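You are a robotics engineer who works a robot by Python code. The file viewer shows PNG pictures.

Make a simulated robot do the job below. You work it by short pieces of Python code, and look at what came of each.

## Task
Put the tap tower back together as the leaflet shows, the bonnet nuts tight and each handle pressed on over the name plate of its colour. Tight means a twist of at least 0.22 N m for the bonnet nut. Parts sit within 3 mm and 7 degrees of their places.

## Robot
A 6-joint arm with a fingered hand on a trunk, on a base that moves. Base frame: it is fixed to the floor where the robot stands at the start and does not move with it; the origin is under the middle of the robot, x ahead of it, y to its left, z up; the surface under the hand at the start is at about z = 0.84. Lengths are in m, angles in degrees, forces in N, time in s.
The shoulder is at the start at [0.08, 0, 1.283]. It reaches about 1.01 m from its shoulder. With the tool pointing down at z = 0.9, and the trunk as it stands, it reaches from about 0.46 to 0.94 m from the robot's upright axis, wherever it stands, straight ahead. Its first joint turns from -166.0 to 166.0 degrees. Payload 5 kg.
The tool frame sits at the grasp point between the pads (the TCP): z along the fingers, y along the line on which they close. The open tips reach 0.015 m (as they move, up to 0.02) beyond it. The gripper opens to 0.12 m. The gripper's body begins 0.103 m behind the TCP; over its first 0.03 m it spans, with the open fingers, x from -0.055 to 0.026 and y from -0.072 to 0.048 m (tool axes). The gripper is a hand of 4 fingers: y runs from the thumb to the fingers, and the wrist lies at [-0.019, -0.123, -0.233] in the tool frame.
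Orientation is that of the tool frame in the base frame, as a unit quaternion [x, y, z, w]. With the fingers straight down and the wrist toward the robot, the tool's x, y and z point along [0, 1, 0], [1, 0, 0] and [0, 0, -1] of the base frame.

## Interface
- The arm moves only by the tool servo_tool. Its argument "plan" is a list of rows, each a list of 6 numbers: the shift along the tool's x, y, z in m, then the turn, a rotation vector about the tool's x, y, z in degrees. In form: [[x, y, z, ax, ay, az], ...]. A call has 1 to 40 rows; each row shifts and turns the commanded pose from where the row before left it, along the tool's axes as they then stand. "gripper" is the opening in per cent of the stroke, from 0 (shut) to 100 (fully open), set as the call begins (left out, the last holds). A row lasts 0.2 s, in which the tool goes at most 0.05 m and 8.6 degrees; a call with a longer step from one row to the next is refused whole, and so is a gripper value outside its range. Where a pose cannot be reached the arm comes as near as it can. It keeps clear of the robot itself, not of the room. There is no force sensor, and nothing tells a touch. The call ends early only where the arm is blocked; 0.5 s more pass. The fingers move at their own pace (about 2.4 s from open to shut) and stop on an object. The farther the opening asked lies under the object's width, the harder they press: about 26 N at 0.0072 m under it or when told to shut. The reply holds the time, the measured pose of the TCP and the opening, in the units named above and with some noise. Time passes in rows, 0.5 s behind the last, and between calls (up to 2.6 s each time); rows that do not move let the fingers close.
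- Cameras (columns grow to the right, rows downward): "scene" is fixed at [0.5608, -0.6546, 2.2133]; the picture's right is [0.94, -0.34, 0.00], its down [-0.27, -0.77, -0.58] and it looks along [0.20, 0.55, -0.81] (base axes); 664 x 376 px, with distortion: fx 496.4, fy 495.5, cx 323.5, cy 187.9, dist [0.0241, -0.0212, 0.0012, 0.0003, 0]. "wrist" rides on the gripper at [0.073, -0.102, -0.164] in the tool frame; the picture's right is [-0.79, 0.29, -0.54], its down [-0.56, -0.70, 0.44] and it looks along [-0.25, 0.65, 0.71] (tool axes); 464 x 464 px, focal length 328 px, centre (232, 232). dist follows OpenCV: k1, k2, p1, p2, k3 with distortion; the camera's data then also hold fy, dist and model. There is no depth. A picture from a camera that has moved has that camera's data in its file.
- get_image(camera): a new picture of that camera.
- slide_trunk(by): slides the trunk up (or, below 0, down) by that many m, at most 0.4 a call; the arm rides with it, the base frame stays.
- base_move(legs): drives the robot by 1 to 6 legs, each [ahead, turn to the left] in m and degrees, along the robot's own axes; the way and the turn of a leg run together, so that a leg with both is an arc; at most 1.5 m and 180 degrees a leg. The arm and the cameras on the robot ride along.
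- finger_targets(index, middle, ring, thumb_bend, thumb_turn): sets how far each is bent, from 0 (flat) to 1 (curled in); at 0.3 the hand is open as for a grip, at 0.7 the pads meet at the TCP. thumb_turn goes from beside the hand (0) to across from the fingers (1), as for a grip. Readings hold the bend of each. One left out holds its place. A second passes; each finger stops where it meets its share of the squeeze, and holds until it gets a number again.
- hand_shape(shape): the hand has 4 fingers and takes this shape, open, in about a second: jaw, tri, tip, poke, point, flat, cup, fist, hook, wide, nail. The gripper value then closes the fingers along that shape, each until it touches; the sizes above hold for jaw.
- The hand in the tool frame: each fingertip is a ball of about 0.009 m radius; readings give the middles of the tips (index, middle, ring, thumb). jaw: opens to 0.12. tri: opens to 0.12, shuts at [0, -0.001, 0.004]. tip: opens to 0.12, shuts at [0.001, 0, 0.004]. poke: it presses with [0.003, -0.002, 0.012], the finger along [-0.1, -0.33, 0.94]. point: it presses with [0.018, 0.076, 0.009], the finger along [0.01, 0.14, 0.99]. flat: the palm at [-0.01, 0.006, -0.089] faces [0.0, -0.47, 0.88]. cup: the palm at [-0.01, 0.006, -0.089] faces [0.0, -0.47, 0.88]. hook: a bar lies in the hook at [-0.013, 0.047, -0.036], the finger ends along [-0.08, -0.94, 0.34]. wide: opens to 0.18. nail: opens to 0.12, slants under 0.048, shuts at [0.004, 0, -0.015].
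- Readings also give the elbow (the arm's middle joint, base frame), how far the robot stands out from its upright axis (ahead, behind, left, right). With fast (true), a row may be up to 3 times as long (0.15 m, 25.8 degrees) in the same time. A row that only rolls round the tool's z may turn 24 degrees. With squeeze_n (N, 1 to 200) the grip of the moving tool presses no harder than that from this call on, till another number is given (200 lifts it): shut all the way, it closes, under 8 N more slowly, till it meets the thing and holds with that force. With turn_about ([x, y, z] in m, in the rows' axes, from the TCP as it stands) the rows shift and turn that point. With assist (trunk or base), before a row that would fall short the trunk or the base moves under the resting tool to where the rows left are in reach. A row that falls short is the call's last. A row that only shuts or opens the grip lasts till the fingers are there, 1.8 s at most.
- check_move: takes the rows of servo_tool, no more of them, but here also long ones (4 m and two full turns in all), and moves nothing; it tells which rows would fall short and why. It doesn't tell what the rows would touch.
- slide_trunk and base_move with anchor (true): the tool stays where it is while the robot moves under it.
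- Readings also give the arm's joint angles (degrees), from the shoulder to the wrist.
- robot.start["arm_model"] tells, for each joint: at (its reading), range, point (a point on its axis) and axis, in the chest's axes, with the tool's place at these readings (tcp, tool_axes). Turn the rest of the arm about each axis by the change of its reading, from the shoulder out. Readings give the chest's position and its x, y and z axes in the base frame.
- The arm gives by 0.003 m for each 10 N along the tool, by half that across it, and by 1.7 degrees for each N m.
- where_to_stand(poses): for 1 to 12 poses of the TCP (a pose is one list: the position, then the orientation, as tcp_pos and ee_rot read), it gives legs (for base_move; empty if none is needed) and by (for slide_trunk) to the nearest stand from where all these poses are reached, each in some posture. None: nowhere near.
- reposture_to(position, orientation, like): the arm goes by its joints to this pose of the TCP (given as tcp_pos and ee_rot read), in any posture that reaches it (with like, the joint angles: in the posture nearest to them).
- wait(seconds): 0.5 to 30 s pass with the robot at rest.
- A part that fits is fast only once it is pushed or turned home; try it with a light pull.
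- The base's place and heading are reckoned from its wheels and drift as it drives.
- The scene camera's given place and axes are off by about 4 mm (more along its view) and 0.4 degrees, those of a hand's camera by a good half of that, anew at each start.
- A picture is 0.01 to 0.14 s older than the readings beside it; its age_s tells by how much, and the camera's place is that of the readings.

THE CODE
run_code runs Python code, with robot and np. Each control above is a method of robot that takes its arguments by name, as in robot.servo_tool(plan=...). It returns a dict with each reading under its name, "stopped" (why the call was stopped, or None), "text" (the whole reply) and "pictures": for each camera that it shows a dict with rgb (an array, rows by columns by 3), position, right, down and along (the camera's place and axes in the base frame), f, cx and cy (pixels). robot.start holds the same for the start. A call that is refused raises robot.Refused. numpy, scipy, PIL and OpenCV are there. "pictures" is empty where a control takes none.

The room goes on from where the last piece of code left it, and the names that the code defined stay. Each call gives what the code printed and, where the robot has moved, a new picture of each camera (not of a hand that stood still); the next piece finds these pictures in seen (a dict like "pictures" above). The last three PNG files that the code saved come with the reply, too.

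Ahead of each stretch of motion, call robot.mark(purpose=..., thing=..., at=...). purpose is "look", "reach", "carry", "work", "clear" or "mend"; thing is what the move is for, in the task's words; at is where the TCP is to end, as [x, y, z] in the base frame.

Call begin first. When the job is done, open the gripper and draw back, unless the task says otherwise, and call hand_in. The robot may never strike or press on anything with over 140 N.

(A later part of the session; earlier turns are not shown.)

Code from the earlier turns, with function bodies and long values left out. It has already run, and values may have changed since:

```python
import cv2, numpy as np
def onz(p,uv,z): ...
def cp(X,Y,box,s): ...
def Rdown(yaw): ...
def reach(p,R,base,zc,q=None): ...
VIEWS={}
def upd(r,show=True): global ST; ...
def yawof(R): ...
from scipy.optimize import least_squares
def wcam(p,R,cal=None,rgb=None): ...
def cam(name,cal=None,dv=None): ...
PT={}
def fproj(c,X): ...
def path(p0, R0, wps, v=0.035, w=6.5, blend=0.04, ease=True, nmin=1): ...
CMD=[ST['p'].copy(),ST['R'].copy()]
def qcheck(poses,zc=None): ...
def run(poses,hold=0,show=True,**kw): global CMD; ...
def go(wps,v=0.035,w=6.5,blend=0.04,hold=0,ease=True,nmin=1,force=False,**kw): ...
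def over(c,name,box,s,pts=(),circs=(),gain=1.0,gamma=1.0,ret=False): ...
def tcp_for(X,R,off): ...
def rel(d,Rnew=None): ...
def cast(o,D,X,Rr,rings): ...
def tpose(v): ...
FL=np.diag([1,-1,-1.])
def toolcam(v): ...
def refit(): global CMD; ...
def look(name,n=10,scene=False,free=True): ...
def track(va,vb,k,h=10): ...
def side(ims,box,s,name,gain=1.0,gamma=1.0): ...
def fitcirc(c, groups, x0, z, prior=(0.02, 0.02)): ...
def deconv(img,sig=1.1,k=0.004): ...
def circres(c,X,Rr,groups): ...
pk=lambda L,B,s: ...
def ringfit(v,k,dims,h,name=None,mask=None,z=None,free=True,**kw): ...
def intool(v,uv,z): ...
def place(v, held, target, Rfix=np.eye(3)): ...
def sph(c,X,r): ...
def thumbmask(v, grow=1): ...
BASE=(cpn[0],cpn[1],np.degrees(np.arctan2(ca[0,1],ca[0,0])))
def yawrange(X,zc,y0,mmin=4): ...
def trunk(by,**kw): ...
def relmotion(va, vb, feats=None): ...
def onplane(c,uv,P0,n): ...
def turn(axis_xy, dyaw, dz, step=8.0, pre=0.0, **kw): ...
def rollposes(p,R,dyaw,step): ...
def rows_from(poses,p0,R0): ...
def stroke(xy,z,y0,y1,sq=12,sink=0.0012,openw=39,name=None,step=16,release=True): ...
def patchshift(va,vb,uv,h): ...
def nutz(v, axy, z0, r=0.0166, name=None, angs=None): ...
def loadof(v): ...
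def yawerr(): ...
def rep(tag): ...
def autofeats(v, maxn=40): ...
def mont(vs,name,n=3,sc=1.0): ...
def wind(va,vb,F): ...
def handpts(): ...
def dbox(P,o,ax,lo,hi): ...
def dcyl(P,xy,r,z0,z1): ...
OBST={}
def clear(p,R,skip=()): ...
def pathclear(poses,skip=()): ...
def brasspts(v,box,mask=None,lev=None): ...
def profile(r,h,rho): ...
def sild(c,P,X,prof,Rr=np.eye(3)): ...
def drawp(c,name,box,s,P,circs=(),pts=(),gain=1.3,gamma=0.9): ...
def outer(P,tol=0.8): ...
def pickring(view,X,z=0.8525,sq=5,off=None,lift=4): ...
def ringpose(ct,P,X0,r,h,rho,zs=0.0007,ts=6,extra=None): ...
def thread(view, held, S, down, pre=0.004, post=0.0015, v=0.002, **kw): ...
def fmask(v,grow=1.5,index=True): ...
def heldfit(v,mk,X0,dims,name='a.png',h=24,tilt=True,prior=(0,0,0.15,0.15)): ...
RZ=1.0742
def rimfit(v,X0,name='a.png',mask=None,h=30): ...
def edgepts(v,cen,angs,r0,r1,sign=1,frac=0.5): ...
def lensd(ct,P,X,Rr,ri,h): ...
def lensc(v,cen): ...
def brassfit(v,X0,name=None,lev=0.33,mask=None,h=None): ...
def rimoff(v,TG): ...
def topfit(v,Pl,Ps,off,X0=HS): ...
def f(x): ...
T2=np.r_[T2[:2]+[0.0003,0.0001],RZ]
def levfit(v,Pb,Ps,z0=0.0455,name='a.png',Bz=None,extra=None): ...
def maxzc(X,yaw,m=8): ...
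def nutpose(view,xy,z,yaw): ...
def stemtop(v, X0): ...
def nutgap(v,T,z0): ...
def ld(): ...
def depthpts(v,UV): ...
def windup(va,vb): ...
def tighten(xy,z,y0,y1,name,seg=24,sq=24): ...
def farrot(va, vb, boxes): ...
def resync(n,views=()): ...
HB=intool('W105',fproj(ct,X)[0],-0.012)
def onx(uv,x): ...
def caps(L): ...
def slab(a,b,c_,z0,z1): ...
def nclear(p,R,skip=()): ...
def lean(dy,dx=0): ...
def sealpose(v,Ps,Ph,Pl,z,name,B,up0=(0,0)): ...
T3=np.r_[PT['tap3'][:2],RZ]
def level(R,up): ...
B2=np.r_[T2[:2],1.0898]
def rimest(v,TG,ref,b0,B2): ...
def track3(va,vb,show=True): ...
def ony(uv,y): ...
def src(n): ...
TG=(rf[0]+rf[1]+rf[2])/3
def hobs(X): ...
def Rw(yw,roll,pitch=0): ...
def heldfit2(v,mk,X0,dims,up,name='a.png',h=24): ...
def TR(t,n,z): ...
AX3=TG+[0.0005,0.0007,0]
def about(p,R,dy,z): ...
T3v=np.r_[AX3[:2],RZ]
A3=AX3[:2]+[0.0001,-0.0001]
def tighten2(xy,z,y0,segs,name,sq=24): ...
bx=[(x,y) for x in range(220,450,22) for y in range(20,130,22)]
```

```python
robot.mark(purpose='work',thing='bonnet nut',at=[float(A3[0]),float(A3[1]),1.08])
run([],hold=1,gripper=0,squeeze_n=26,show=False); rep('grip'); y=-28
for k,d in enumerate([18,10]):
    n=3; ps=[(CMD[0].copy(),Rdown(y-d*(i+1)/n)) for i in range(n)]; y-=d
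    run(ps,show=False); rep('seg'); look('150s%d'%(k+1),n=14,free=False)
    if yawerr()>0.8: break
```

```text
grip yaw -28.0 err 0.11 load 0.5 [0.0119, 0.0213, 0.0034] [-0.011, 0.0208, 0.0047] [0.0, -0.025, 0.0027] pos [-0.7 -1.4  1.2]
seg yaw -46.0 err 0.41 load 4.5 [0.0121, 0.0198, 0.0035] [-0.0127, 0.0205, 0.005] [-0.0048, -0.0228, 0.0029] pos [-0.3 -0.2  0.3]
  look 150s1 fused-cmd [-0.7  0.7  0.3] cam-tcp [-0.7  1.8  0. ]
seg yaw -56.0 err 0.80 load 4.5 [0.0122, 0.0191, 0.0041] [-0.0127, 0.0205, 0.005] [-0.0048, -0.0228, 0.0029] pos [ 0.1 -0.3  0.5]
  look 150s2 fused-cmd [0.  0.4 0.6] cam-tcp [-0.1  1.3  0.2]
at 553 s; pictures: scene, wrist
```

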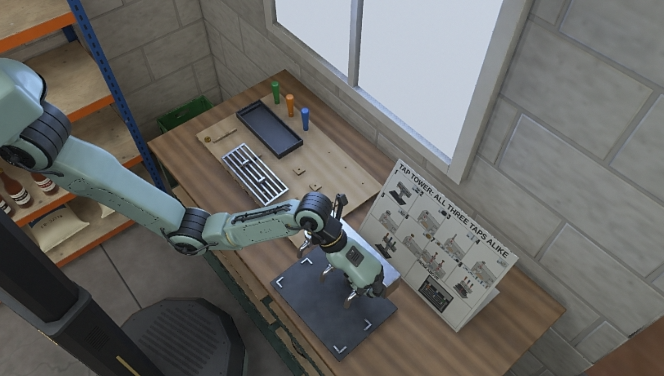

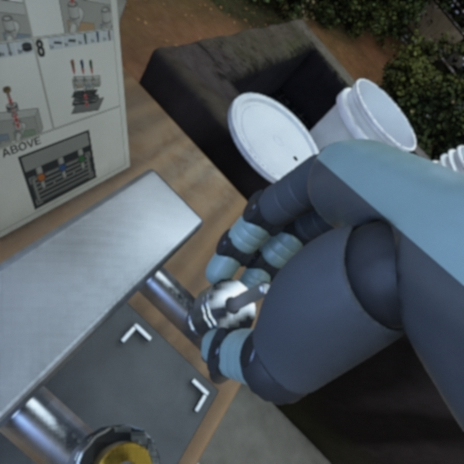

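```python
robot.mark(purpose='clear',thing='bonnet nut',at=[0.808,-0.195,1.155])
run([],hold=1,gripper=39)
look('150',n=16)
farrot('W150','W150s2',[(x,y) for x in range(200,450,22) for y in range(20,130,22)]); windup('W150','W150s2')
print(PT['brassF'],PT['st1a'],PT['st1b'])
a_,b_=PT['st1b'],PT['st1a']; n_=np.array([-(b_-a_)[1],(b_-a_)[0],0]); n_/=np.linalg.norm(n_)
OBST['strip1']=slab(a_-n_*0.006,b_-n_*0.006,a_+n_*0.006,0.85,0.868)
XF=PT['brassF'].copy()
for yw in (20,35,50,65,80):
    R=Rdown(yw); p=tcp_for(np.r_[XF[:2],0.852],R,[0.0035,-0.003,0]); print(yw,nclear(p,R),[int(reach(p+[0,0,h],R,BASE,1.482)[0]) for h in (0,0.1,0.2)])
s=cam('S130'); over(s,'a.png',(185,115,245,165),16,circs=[(XF,0.0107)],pts=[a_,b_],gain=1.3)
```

```text
t 554.9 stop None tcp [ 0.8085 -0.1951  1.081 ] yaw -55.8 z [-0.0007 -0.0044 -1.    ] w 0.0468 q [66.6, 33.3, 0.0, 89.2, -16.8, -88.9, 23.4] zc 1.4837
  rows 1 meas-cmd mm [-0.1 -0.8  2.4] deg [-0.25  0.04  0.19] tips [0.0114, 0.0321, 0.0041] [-0.0001, -0.0339, 0.004]
  look 150 fused-cmd [-0.  -0.1  1. ] cam-tcp [ 0.2  0.9 -0.6]
W150 W150s2 [0.04 0.27 1.12] 35 0.89
W150 W150s2 shift(tool) [ 0.96 -0.57  0.7 ] yaw wind-up 1.08 deg = 0.63 Nm tilt [0.1  0.11] 40 0.34 load 4.5
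[0.5501 0.6086 0.8641] [0.6608 0.6183 0.8673] [0.5697 0.5854 0.8607]
20 ('strip1', np.float64(11.8)) [46, 31, 17]
35 ('strip1', np.float64(12.5)) [52, 36, 21]
50 ('strip1', np.float64(13.5)) [55, 38, 22]
65 ('strip1', np.float64(15.3)) [54, 38, 22]
80 ('strip1', np.float64(11.3)) [49, 34, 19]
at 555 s; pictures: scene, wrist, a.png
```

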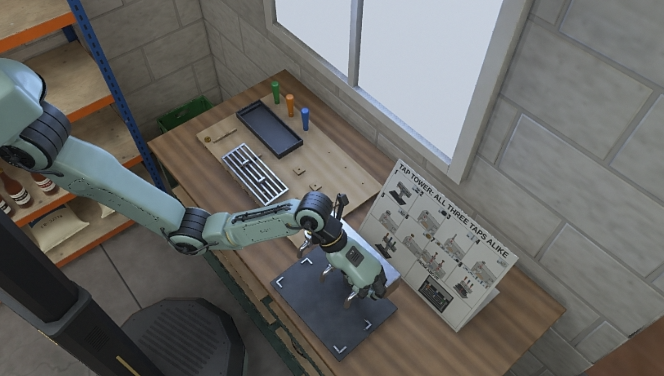

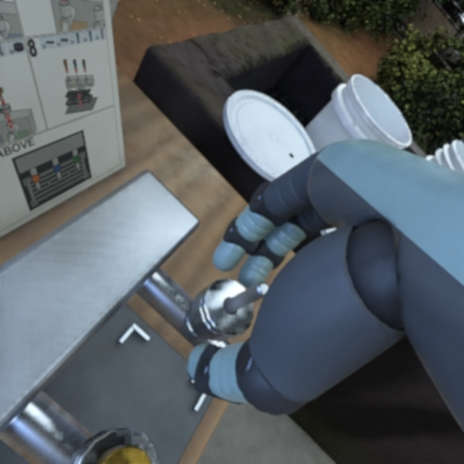

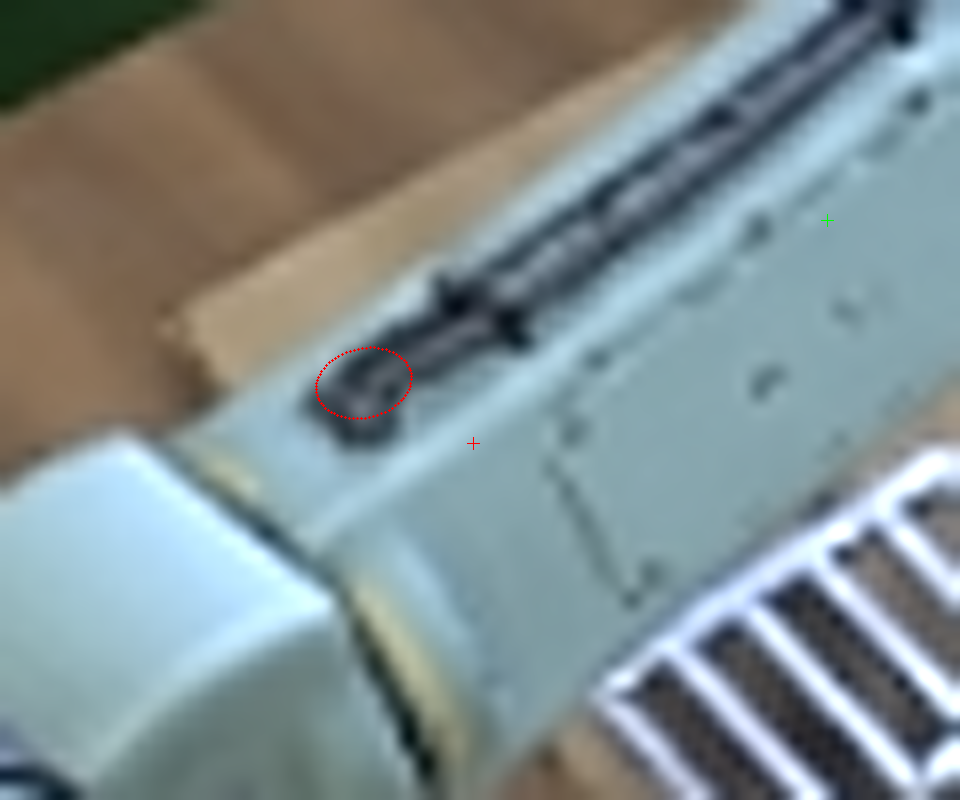

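```python
R=Rdown(50); ph=tcp_for(np.r_[XF[:2],0.925],R,[0.0035,-0.003,0])
wps=[(np.r_[A3,1.145],Rdown(-54)),(np.array([0.82,-0.11,1.165]),Rdown(-35)),(np.array([0.79,0.24,1.12]),Rdown(8)),(np.array([0.61,0.57,0.99]),Rdown(44)),(ph,R)]
ps=path(*CMD,wps,0.044,7.5,0.05)
print(len(ps),qcheck(ps)[0],pathclear(ps[4:]),[p[:3].round(3).tolist() for p,_ in ps[:5]])
assert qcheck(ps)[0].min()>5
robot.mark(purpose='reach',thing='brass ring',at=[float(ph[0]),float(ph[1]),0.852])
run(ps,squeeze_n=200)
upd(robot.hand_shape(shape='nail'))
look('151',n=10)
XF1,r_,e=brassfit('W151',np.r_[XF[:2],0.865],name='a.png'); print(XF1,r_,e)
```

```text
26 [25 21 18 16 15 13 12 12 11 11 12 12 13 14 15 17 19 21 23 26 28 31 34 39 42 44] ('stem2', np.float64(0.042)) [[0.809, -0.194, 1.093], [0.809, -0.194, 1.121], [0.811, -0.179, 1.148], [0.815, -0.148, 1.156], [0.818, -0.113, 1.161]]
t 560.6 stop None tcp [0.5485 0.6079 0.9261] yaw 50.2 z [ 0.0005 -0.0044 -1.    ] w 0.0466 q [-13.8, 8.3, 0.0, 100.8, -1.8, -72.2, 2.5] zc 1.4837
  rows 26 meas-cmd mm [-6.2 -0.8  1.1] deg [-0.25 -0.03  0.23] tips [0.0114, 0.0321, 0.0041] [-0.0001, -0.0339, 0.004]
t 561.5 stop None tcp [0.5486 0.6078 0.9265] yaw 50.0 z [ 0.0012 -0.0026 -1.    ] w 0.1157 q [-13.8, 8.3, 0.0, 100.9, -1.7, -72.2, 2.5] zc 1.4837
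  look 151 fused-cmd [-2.9 -0.8  0.6] cam-tcp [ 0.1 -1.4 -0.4]
[0.5516 0.6089 0.865 ] 10.827324125269147 0.34989881729739697
at 561 s; pictures: scene, wrist, a.png
```

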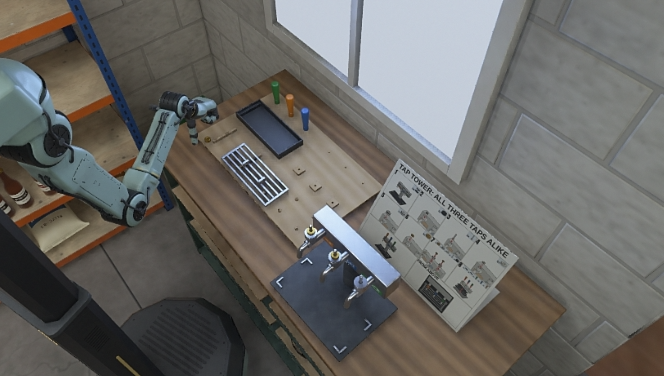

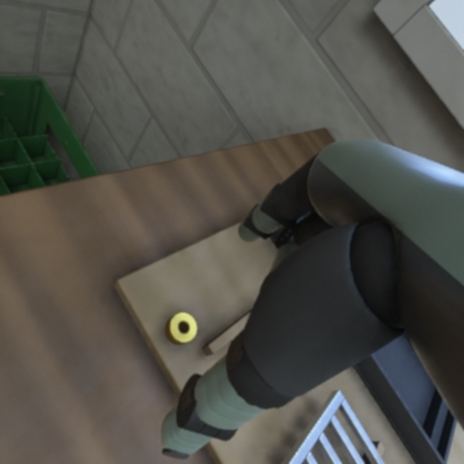

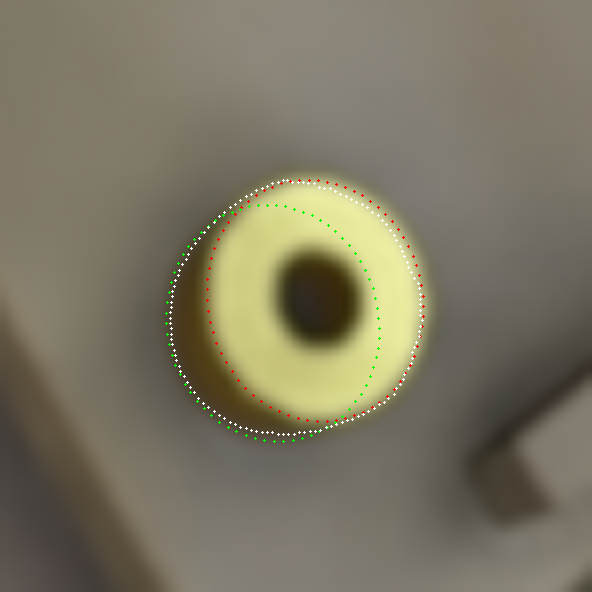

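```python
resync(1,['W151'])
XF1,r_,e=brassfit('W151',np.r_[XF[:2],0.865]); print(XF1,r_,e,(1000*(ST['p']-CMD[0])).round(1))
a=place('W151',np.array([0.0033,-0.002,0]),np.r_[XF1[:2],0.884])
go([(a[0],Rdown(50))],v=0.006,gripper=28,squeeze_n=200)
look('152',n=14)
XF2,r_,e=brassfit('W152',XF1,name='a.png',mask=fmask('W152')); print(XF2,r_,e)
```

```text
shift [-5.9 -1.5  1.2] [-0.15 -0.07  0.  ]
[0.5489 0.6082 0.865 ] 10.858623201414686 0.3492297479045119 [-0.   0.7  0.2]
t 563.9 stop None tcp [0.5548 0.6089 0.8836] yaw 50.1 z [ 0.0012 -0.0026 -1.    ] w 0.0322 q [-13.3, 7.9, 0.0, 94.2, -1.5, -65.1, 2.3] zc 1.4837
  rows 10 meas-cmd mm [ 2.1  1.3 -0.4] deg [-0.15 -0.07  0.12] tips [0.0038, 0.0256, -0.0146] [0.0034, -0.0265, -0.0154]
  look 152 fused-cmd [ 0.4  0.3 -0.1] cam-tcp [-0.5 -0.2  0.2]
[0.5499 0.6084 0.865 ] 11.203208296265192 0.3107188806180141
at 564 s; pictures: scene, wrist, a.png
```

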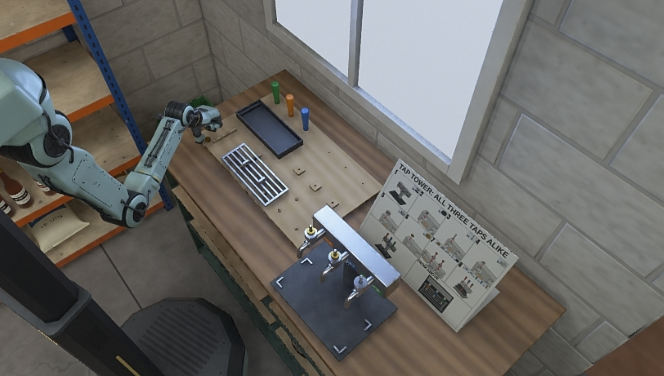

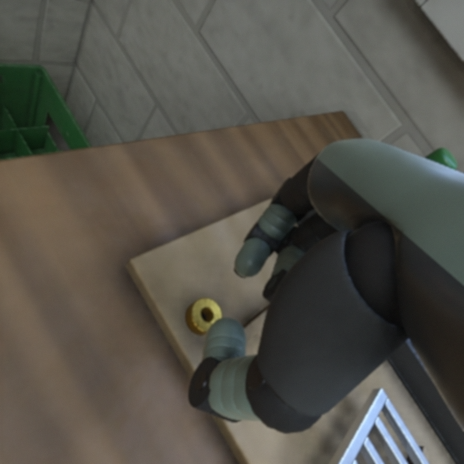

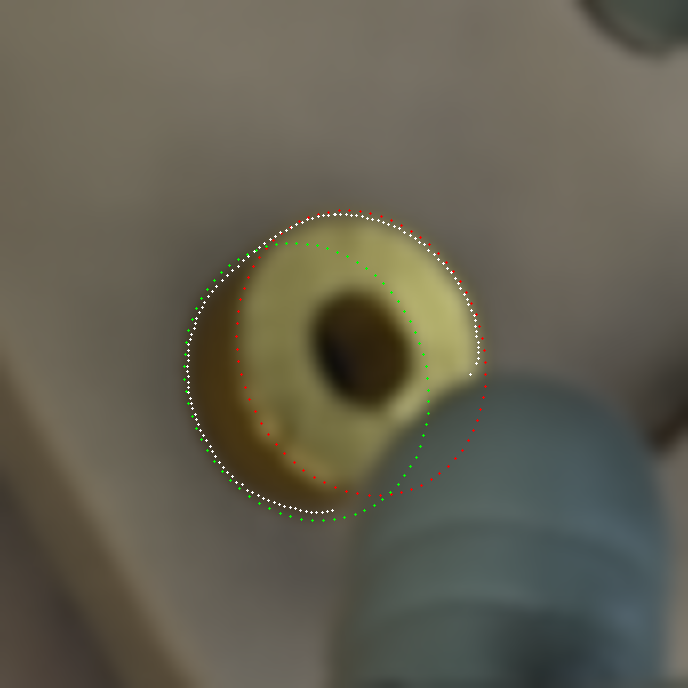

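```python
p,R=place('W152',np.array([0.0033,-0.002,0]),np.r_[XF2[:2],0.8518])
go([(p+[0,0,0.012],R),(p,R)],v=0.008,blend=0.004)
look('153',n=14,free=False)
XF3,r_,e=brassfit('W153',XF2,name='a.png',mask=fmask('W153')); p_,R_=tpose('W153'); print(XF3,r_,e,'in tool',(R_.T@(XF3-p_)).round(4),ST['fingertips'])
```

```text
t 565.6 stop None tcp [0.5519 0.6072 0.8518] yaw 50.0 z [-0.0007 -0.0019 -1.    ] w 0.0342 q [-13.4, 7.4, 0.0, 89.3, -1.6, -59.8, 2.5] zc 1.4837
  rows 6 meas-cmd mm [-1.4 -0.4 -0.1] deg [-0.06  0.1  -0.05] tips [0.0037, 0.0266, -0.0151] [0.0036, -0.027, -0.0169]
  look 153 fused-cmd [-1.  -0.8 -0.2] cam-tcp [ 0.8 -0.9 -0.2]
[0.5492 0.6081 0.865 ] 11.39281608664058 0.5595327931743547 in tool [ 0.0032 -0.001  -0.0133] [[0.0037, 0.0266, -0.0151], [-0.0114, -0.0041, -0.0548], [-0.0327, -0.008, -0.0643], [0.0036, -0.027, -0.0169]]
at 566 s; pictures: scene, wrist, a.png
```

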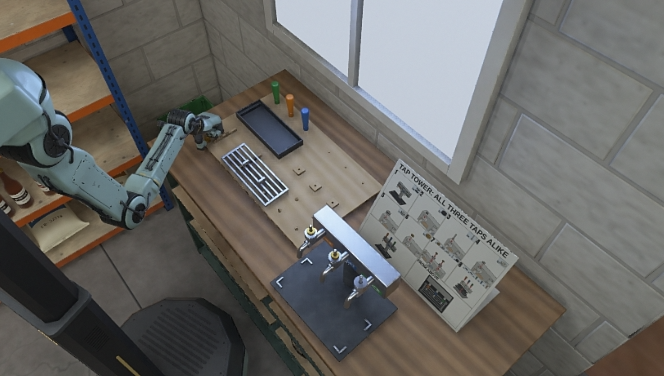

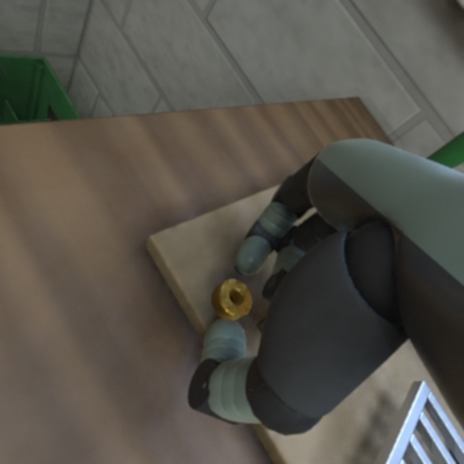

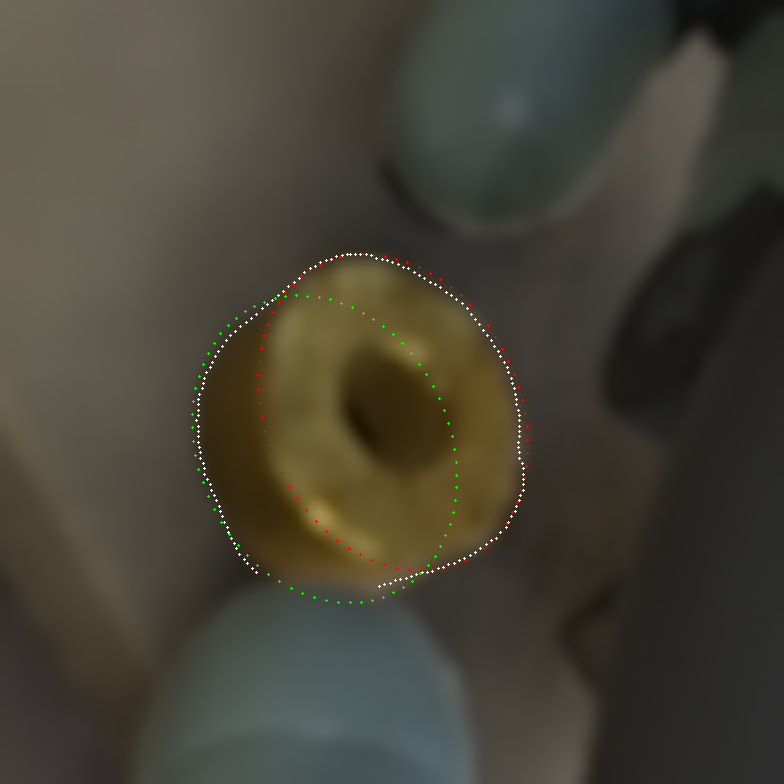

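```python
run([],hold=1,gripper=0,squeeze_n=5)
robot.mark(purpose='carry',thing='brass ring',at=[0.81,-0.198,1.078])
go([rel([0,0,0.032])],v=0.008,ease=False)
t=np.array(ST['fingertips']); print('tips apart %.1f'%(1000*np.linalg.norm(t[0]-t[3])))
look('154',n=16)
side([deconv(VIEWS[k]['rgb'].astype(np.float32)) for k in ['W105','W154']],(195,265,265,330),11,'a.png',gain=1.4,gamma=0.85)
```

```text
t 566.9 stop None tcp [0.552  0.6075 0.8521] yaw 50.0 z [ 0.0012 -0.0026 -1.    ] w 0.0177 q [-13.4, 7.4, 0.0, 89.3, -1.6, -59.8, 2.5] zc 1.4837
  rows 1 meas-cmd mm [-1.3 -0.1  0.2] deg [-0.1  -0.01 -0.05] tips [0.0053, 0.0157, -0.0153] [0.0032, -0.0211, -0.0171]
t 568.2 stop None tcp [0.5528 0.6073 0.8839] yaw 50.0 z [ 0.0012 -0.0026 -1.    ] w 0.0142 q [-13.4, 7.7, 0.0, 94.3, -1.6, -65.0, 2.4] zc 1.4837
  rows 5 meas-cmd mm [-0.5 -0.3  0. ] deg [-0.1  -0.01 -0.05] tips [0.0046, 0.0145, -0.0143] [0.0028, -0.0202, -0.0155]
tips apart 34.8
  look 154 fused-cmd [ 0.  0. -0.] cam-tcp [ 1.2  0.8 -0.1]
at 568 s; pictures: scene, wrist, a.png
```

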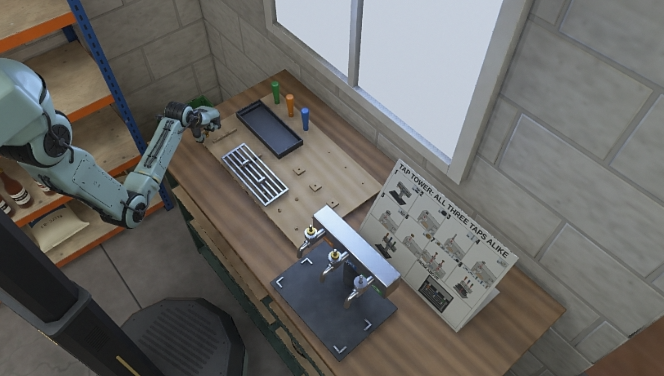

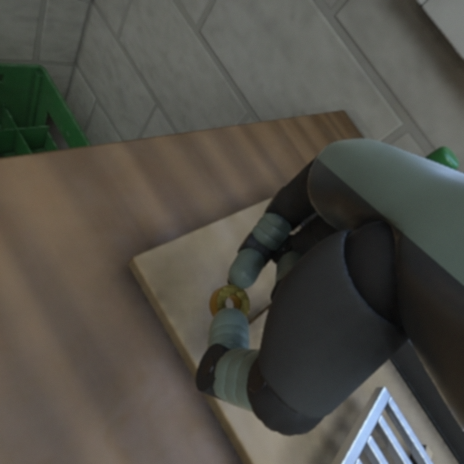

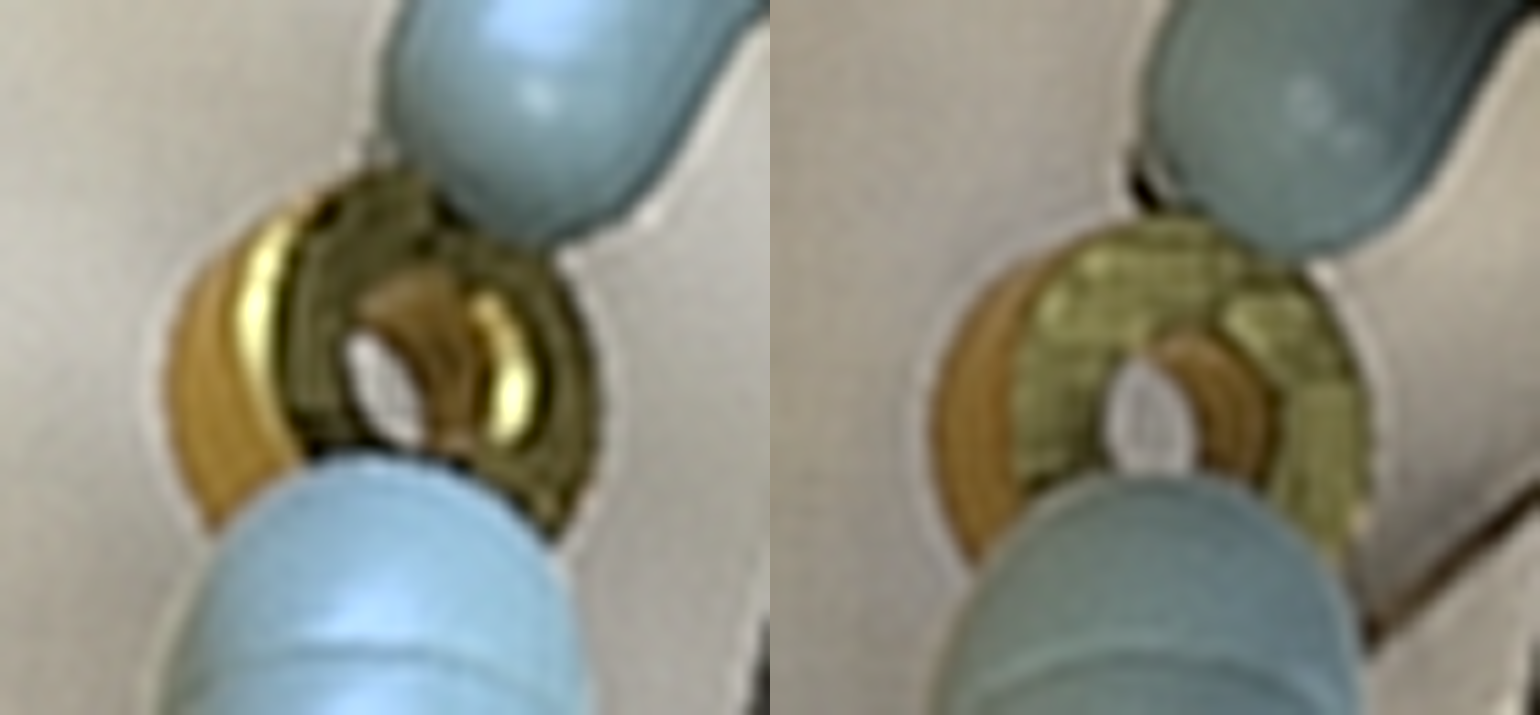

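```python
Bq=(195,265,265,330); ct=toolcam('W154')
def ringman(v,Po,Pl,ymid,name=None):
    ct=toolcam(v); Po=np.array(pk(Po,Bq,11)); Pl=np.array(pk(Pl,Bq,11))
    def ex(X,Rr):
        mid=FL@(X-Rr[:,2]*0.0045)
        return np.r_[lensd(ct,Pl,X,Rr,0.005,0.009)/0.3,(mid[1]-ymid)/0.0007]
    X,Rr,x,sd=ringpose(ct,Po,FL@HB,0.0107,0.009,0.001,zs=0.0015,ts=15,extra=ex)
    print(v,'top',(FL@X).round(4),'up',(FL@Rr[:,2]).round(3),x.round(1),sd.round(1))
    if name: drawp(dict(ct,rgb=deconv(ct['rgb'].astype(np.float32))),name,Bq,11,np.vstack([Po,Pl]),circs=[(X,0.0107,Rr),(X-Rr[:,2]*0.009,0.0107,Rr),(X,0.005,Rr),(X-Rr[:,2]*0.009,0.005,Rr)],gain=1.4,gamma=0.85)
    return FL@X,FL@Rr[:,2]
HB3,UP3=ringman('W154',[(400,216),(330,226),(250,262),(200,310),(165,385),(161,450),(180,530),(205,570),(550,275),(585,340),(603,420),(600,490),(588,545)],[(335,420),(345,380),(370,355),(400,372),(418,400),(430,445),(338,460)],-0.0029,'a.png')
ringman('W105',[(400,163),(340,178),(260,215),(200,275),(168,350),(167,420),(185,490),(210,530),(560,270),(592,330),(605,400),(595,480),(565,535)],[(345,350),(355,333),(385,345),(412,385),(428,430),(365,415),(385,440)],-0.0027,'b.png')
```

```text
W154 top [ 0.0027 -0.0046 -0.0116] up [ 0.006 -0.21  -0.978] [ -1.3   2.4  -0.4 -12.1   0.3   0.3] [0.6 0.8 1.2 1.2 1.1 0.1]
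W105 top [ 0.0044 -0.0027 -0.0136] up [ 0.039  0.002 -0.999] [0.5 0.5 1.6 0.1 2.2 0.3] [0.5 0.6 1.  0.9 1.2 0.1]
at 568 s; pictures: a.png, b.png
```

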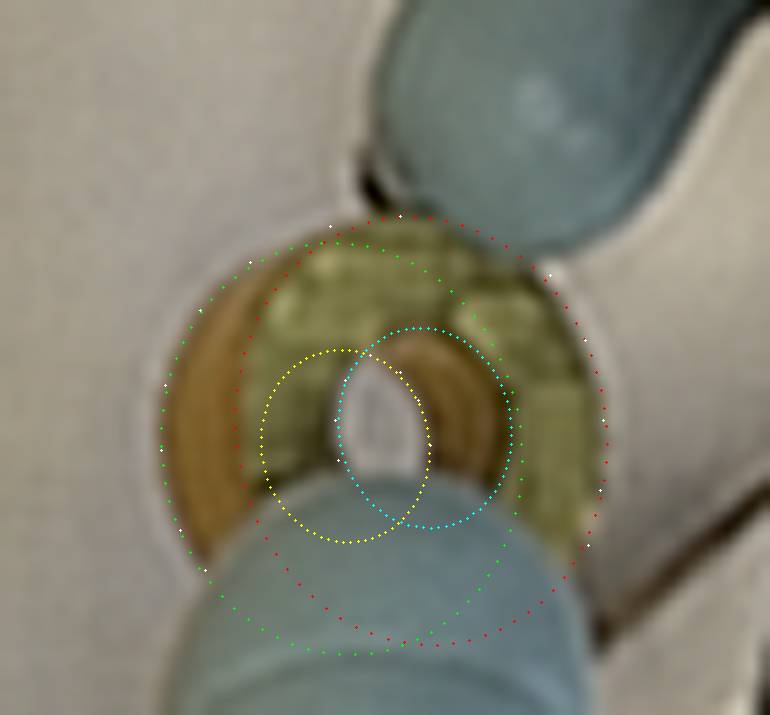

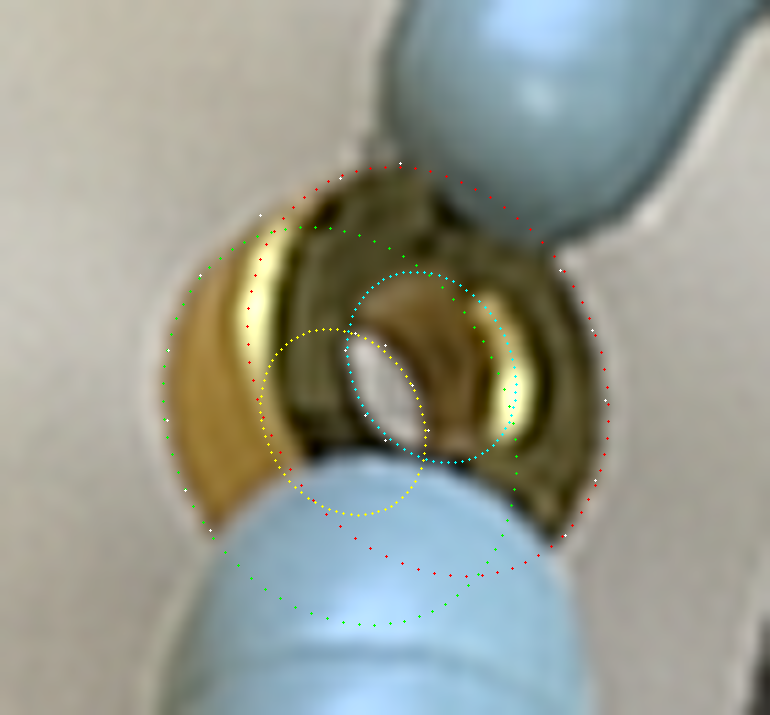

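```python
HB3b=HB3-UP3*0.009; ST3=np.r_[AX3[:2],RZ+0.039]
for yw in (-60,-45,-25,-5,15):
    R=level(Rdown(yw),UP3); print(yw,R[:,2].round(2),[int(reach(tcp_for(ST3+[0,0,h],R,HB3b),R,BASE,1.4837)[0]) for h in (0.03,0.016,0,-0.03)],nclear(tcp_for(np.r_[AX3[:2],1.0815],R,HB3b),R,skip=('stem3','tap3')))
```

```text
-60 [-0.1   0.18 -0.98] [10, 12, 14, 17] ('stem2', np.float64(35.9))
-45 [-0.14  0.15 -0.98] [12, 14, 16, 19] ('stem2', np.float64(41.2))
-25 [-0.19  0.09 -0.98] [13, 15, 17, 20] ('tap2', np.float64(51.7))
-5 [-0.21  0.02 -0.98] [13, 14, 16, 20] ('tap2', np.float64(62.3))
15 [-0.2  -0.05 -0.98] [11, 12, 14, 18] ('tap2', np.float64(69.5))
at 568 s; pictures: none, as the robot has not moved
```

```python
R=level(Rdown(-25),UP3); tgt=tcp_for(ST3+[0,0,0.018],R,HB3b)
def part(yw,f): return level(Rdown(yw),np.array([0,0,-1.])*(1-f)+UP3*f)
wps=[(np.array([0.58,0.585,0.97]),Rdown(47)),(np.array([0.80,0.26,1.12]),part(10,0.3)),(np.array([0.83,0.0,1.152]),part(-12,0.6)),(np.array([tgt[0]+0.006,tgt[1]+0.035,1.147]),part(-23,0.9)),(tgt,R)]
ps=path(*CMD,wps,0.037,6.5,0.07)
print(len(ps),qcheck(ps)[0],min([nclear(p,R_,skip=('stem3',)) for p,R_ in ps[3:]],key=lambda a:a[1]))
assert qcheck(ps)[0].min()>4
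run(ps)
look('155',n=16)
c=cam('W155'); p,R=tpose('W155')
over(dict(c,rgb=deconv(c['rgb'].astype(np.float32))),'a.png',(150,265,265,365),9,gain=1.2,gamma=0.9,circs=[(np.r_[AX3[:2],1.0815],0.0166),(ST3,0.004),(p+R@HB3,0.0107),(p+R@HB3,0.005)])
over(dict(c,rgb=deconv(c['rgb'].astype(np.float32))),'b.png',Bq,11,gain=1.4,gamma=0.85)
```

```text
29 [48 45 39 35 32 29 27 24 22 19 17 15 14 12 11 10  9  8  8  8  8  8  8  9 10 11 13 14 15] ('tap3', np.float64(47.9))
t 574.4 stop None tcp [ 0.8137 -0.1983  1.1246] yaw -25.0 z [-0.1919  0.1016 -0.9761] w 0.0141 q [72.7, 45.3, 0.0, 78.0, 4.0, -99.2, -7.2] zc 1.4837
  rows 29 meas-cmd mm [ 4.4 -0.8 -3.3] deg [ 0.44  0.25 -0.08] tips [0.0046, 0.0145, -0.0143] [0.0028, -0.0202, -0.0155]
  look 155 fused-cmd [ 0.3 -0.2 -0.1] cam-tcp [ 0.3  0.4 -2. ]
at 574 s; pictures: scene, wrist, a.png, b.png
```

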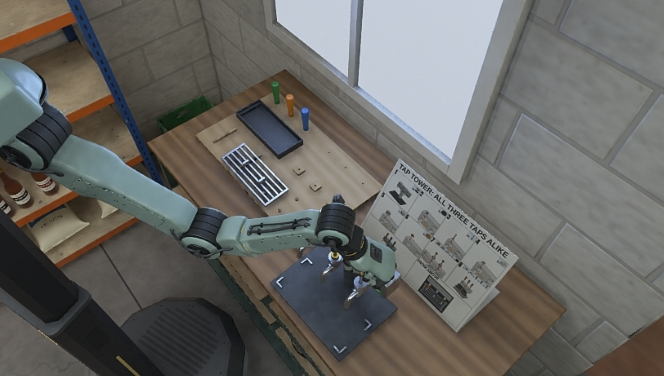

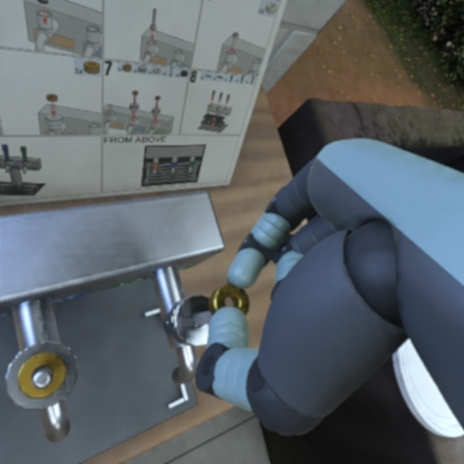

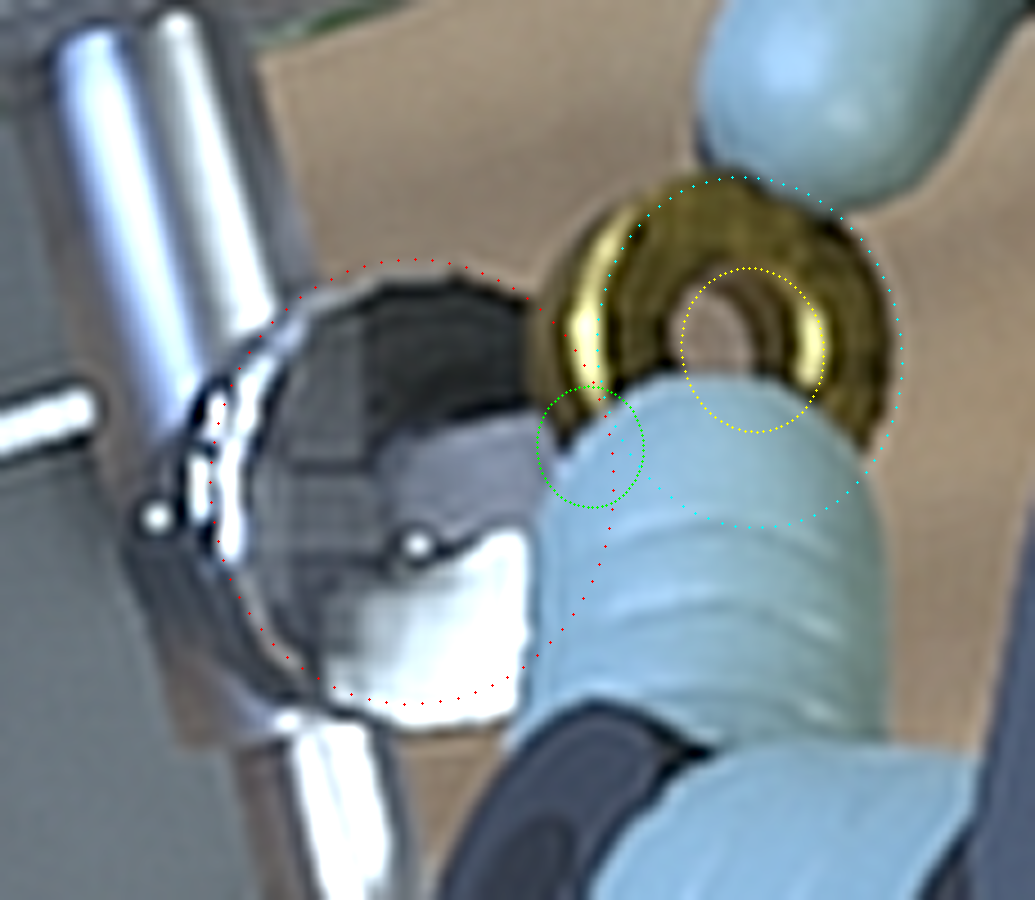

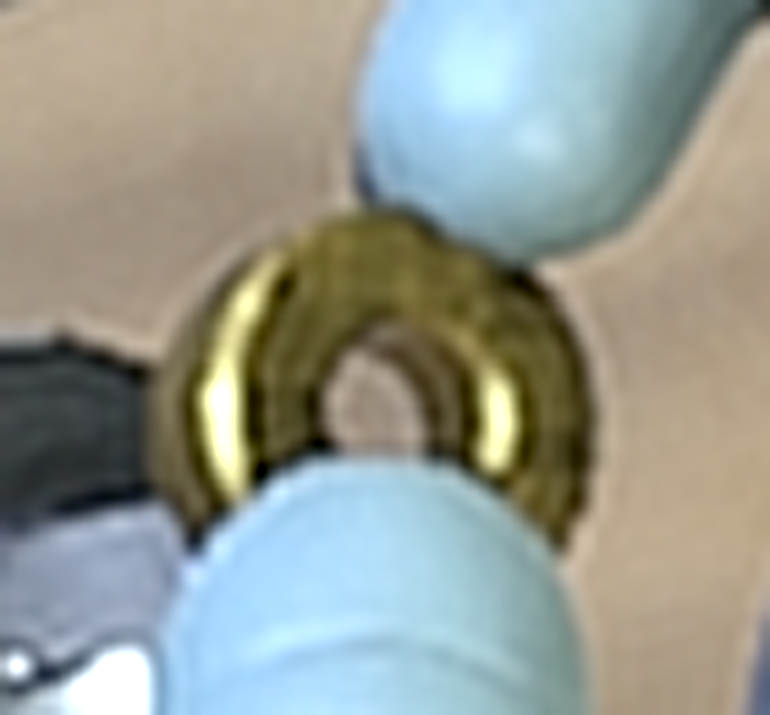

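```python
HB3,UP3=ringman('W155',[(390,205),(320,220),(240,260),(185,315),(150,390),(145,450),(165,520),(190,552),(530,262),(580,340),(598,420),(590,490),(570,548)],[(322,410),(335,370),(362,348),(392,365),(415,400),(428,445),(328,445)],-0.0029,'b.png')
c=cam('W155'); im=deconv(c['rgb'].astype(np.float32))
Bt=(0,335,90,420); over(dict(c,rgb=im),'a.png',Bt,11,gain=1.2,gamma=0.9,circs=[(T2+[0,0,0.039],0.004),(np.r_[T2[:2],1.090],0.0107),(np.r_[T2[:2],1.0812],0.0166)])
over(dict(c,rgb=im),'c.png',(160,285,235,355),13,gain=1.2,gamma=0.9)
print(T2,B2,AX3,T3,TG)
```

```text
W155 top [ 0.0035 -0.0046 -0.0117] up [ 0.038 -0.208 -0.977] [ -0.5   2.4  -0.3 -12.    2.2   0.4] [0.6 0.7 1.2 1.2 1.1 0.1]
[ 0.7735 -0.1064  1.0742] [ 0.7735 -0.1064  1.0898] [ 0.8085 -0.1942  1.0742] [ 0.8078 -0.1945  1.0742] [ 0.808  -0.1949  1.0742]
at 574 s; pictures: b.png, a.png, c.png
```

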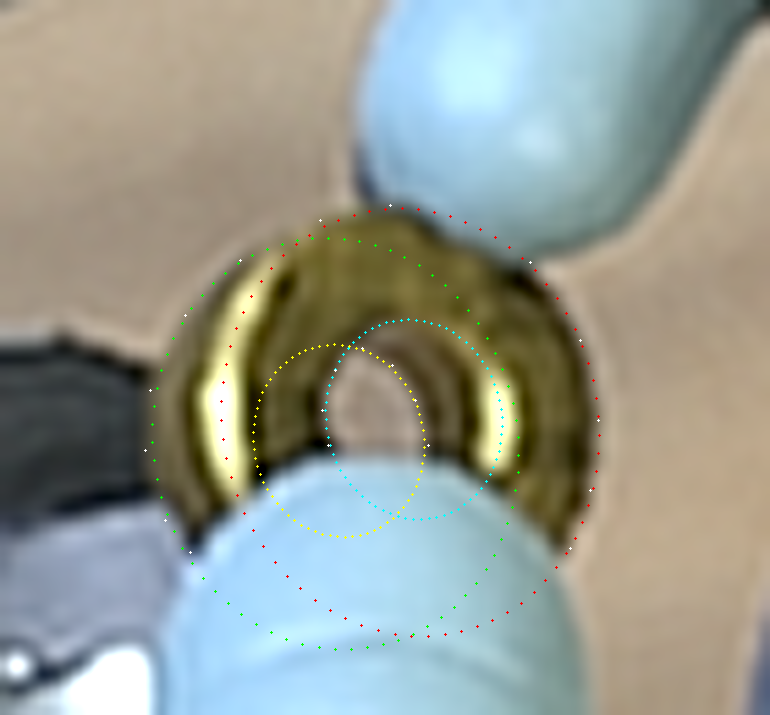

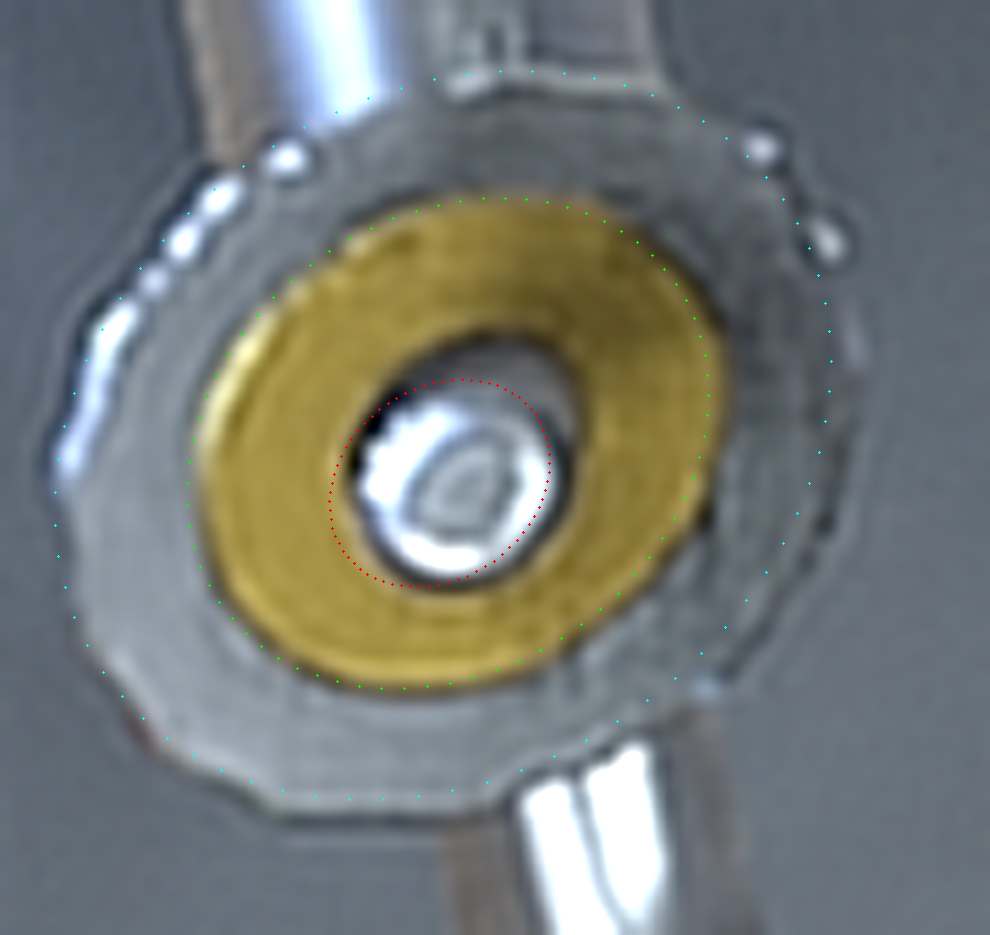

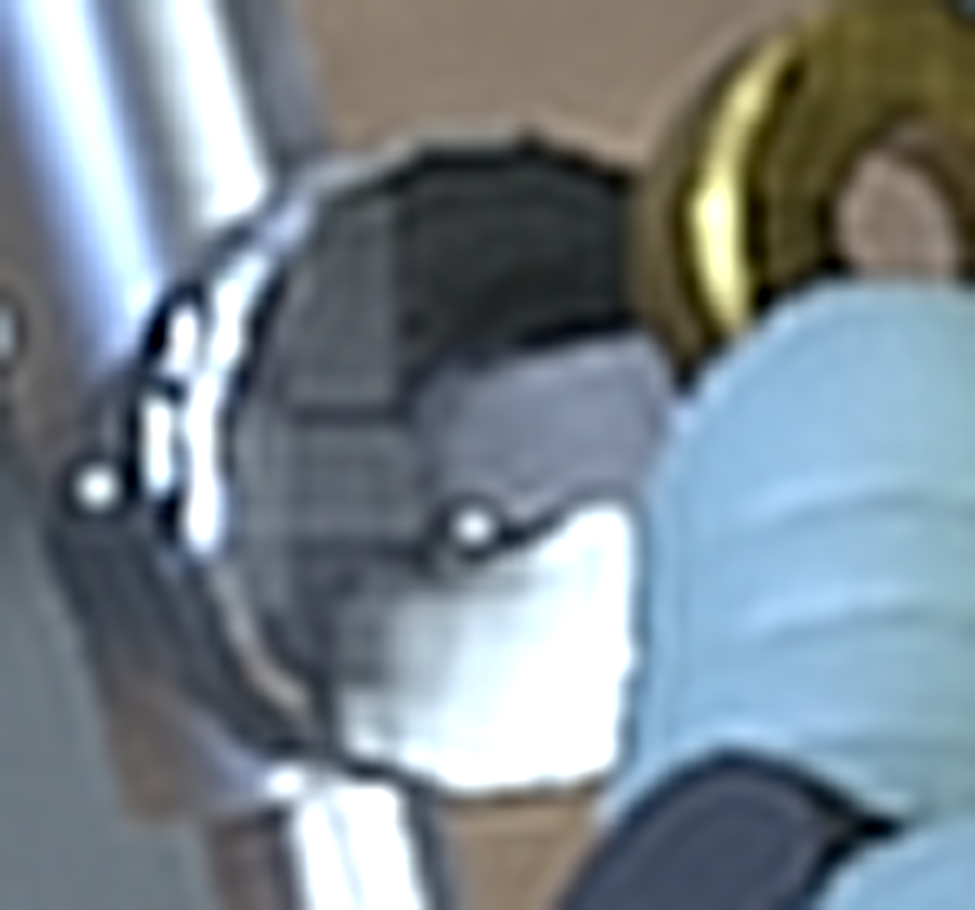

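```python
p,R=tpose('W155'); T3m=np.r_[(TG[:2]+AX3[:2]+T3[:2])/3,RZ]
obs=[(T3m+[0,0,0.007],cp(491,460,(160,285,235,355),13)),(T2+[0,0,0.0385],cp(461,484,Bt,11)),(T2+[0,0,0.007],cp(458,448,Bt,11))]
s=least_squares(lambda x:np.r_[np.concatenate([(fproj(wcam(p+x/1000,R),X)[0]-u)/0.4 for X,u in obs]),x/2],np.zeros(3)); print(s.x.round(2),s.fun.round(1))
VIEWS['W155']['tp']=(p+s.x/1000,R); c=cam('W155')
S=np.r_[onz(c,[obs[0][1]],RZ+0.007)[0][:2],RZ+0.039]; print(S,fproj(c,S)); HB3b=HB3-UP3*0.009
p,R=tpose('W155'); print('ring up',R@UP3,'ring bottom - stem',(1000*(p+R@HB3b-S)).round(1))
thread('W155',HB3b,S,0.008)
look('156',n=14,free=False)
c=cam('W156'); p,R=tpose('W156')
over(dict(c,rgb=deconv(c['rgb'].astype(np.float32))),'a.png',(170,265,265,350),11,gain=1.2,gamma=0.9,circs=[(T3m+[0,0,0.007],0.0166),(S,0.004),(p+R@HB3,0.0107)])
```

```text
[0.66 0.57 0.03] [-0.8 -1.8 -1.8  3.1  2.8 -2.3  0.3  0.3  0. ]
[ 0.8077 -0.1948  1.1132] [[216.7536 316.8687]]
ring up [0.0212 0.0226 0.9995] ring bottom - stem [ 6.   1.2 13.9]
t 576.6 stop None tcp [ 0.8076 -0.1982  1.1025] yaw -25.0 z [-0.196   0.0967 -0.9758] w 0.0141 q [73.0, 43.2, 0.0, 78.3, 4.1, -97.3, -7.7] zc 1.4837
  rows 9 meas-cmd mm [0.4 0.8 0.7] deg [-0.08  0.33 -0.19] tips [0.0046, 0.0145, -0.0143] [0.0028, -0.0202, -0.0155]
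  look 156 fused-cmd [-0.2  0.5  0.2] cam-tcp [-1.2 -0.5 -0.9]
at 577 s; pictures: scene, wrist, a.png
```

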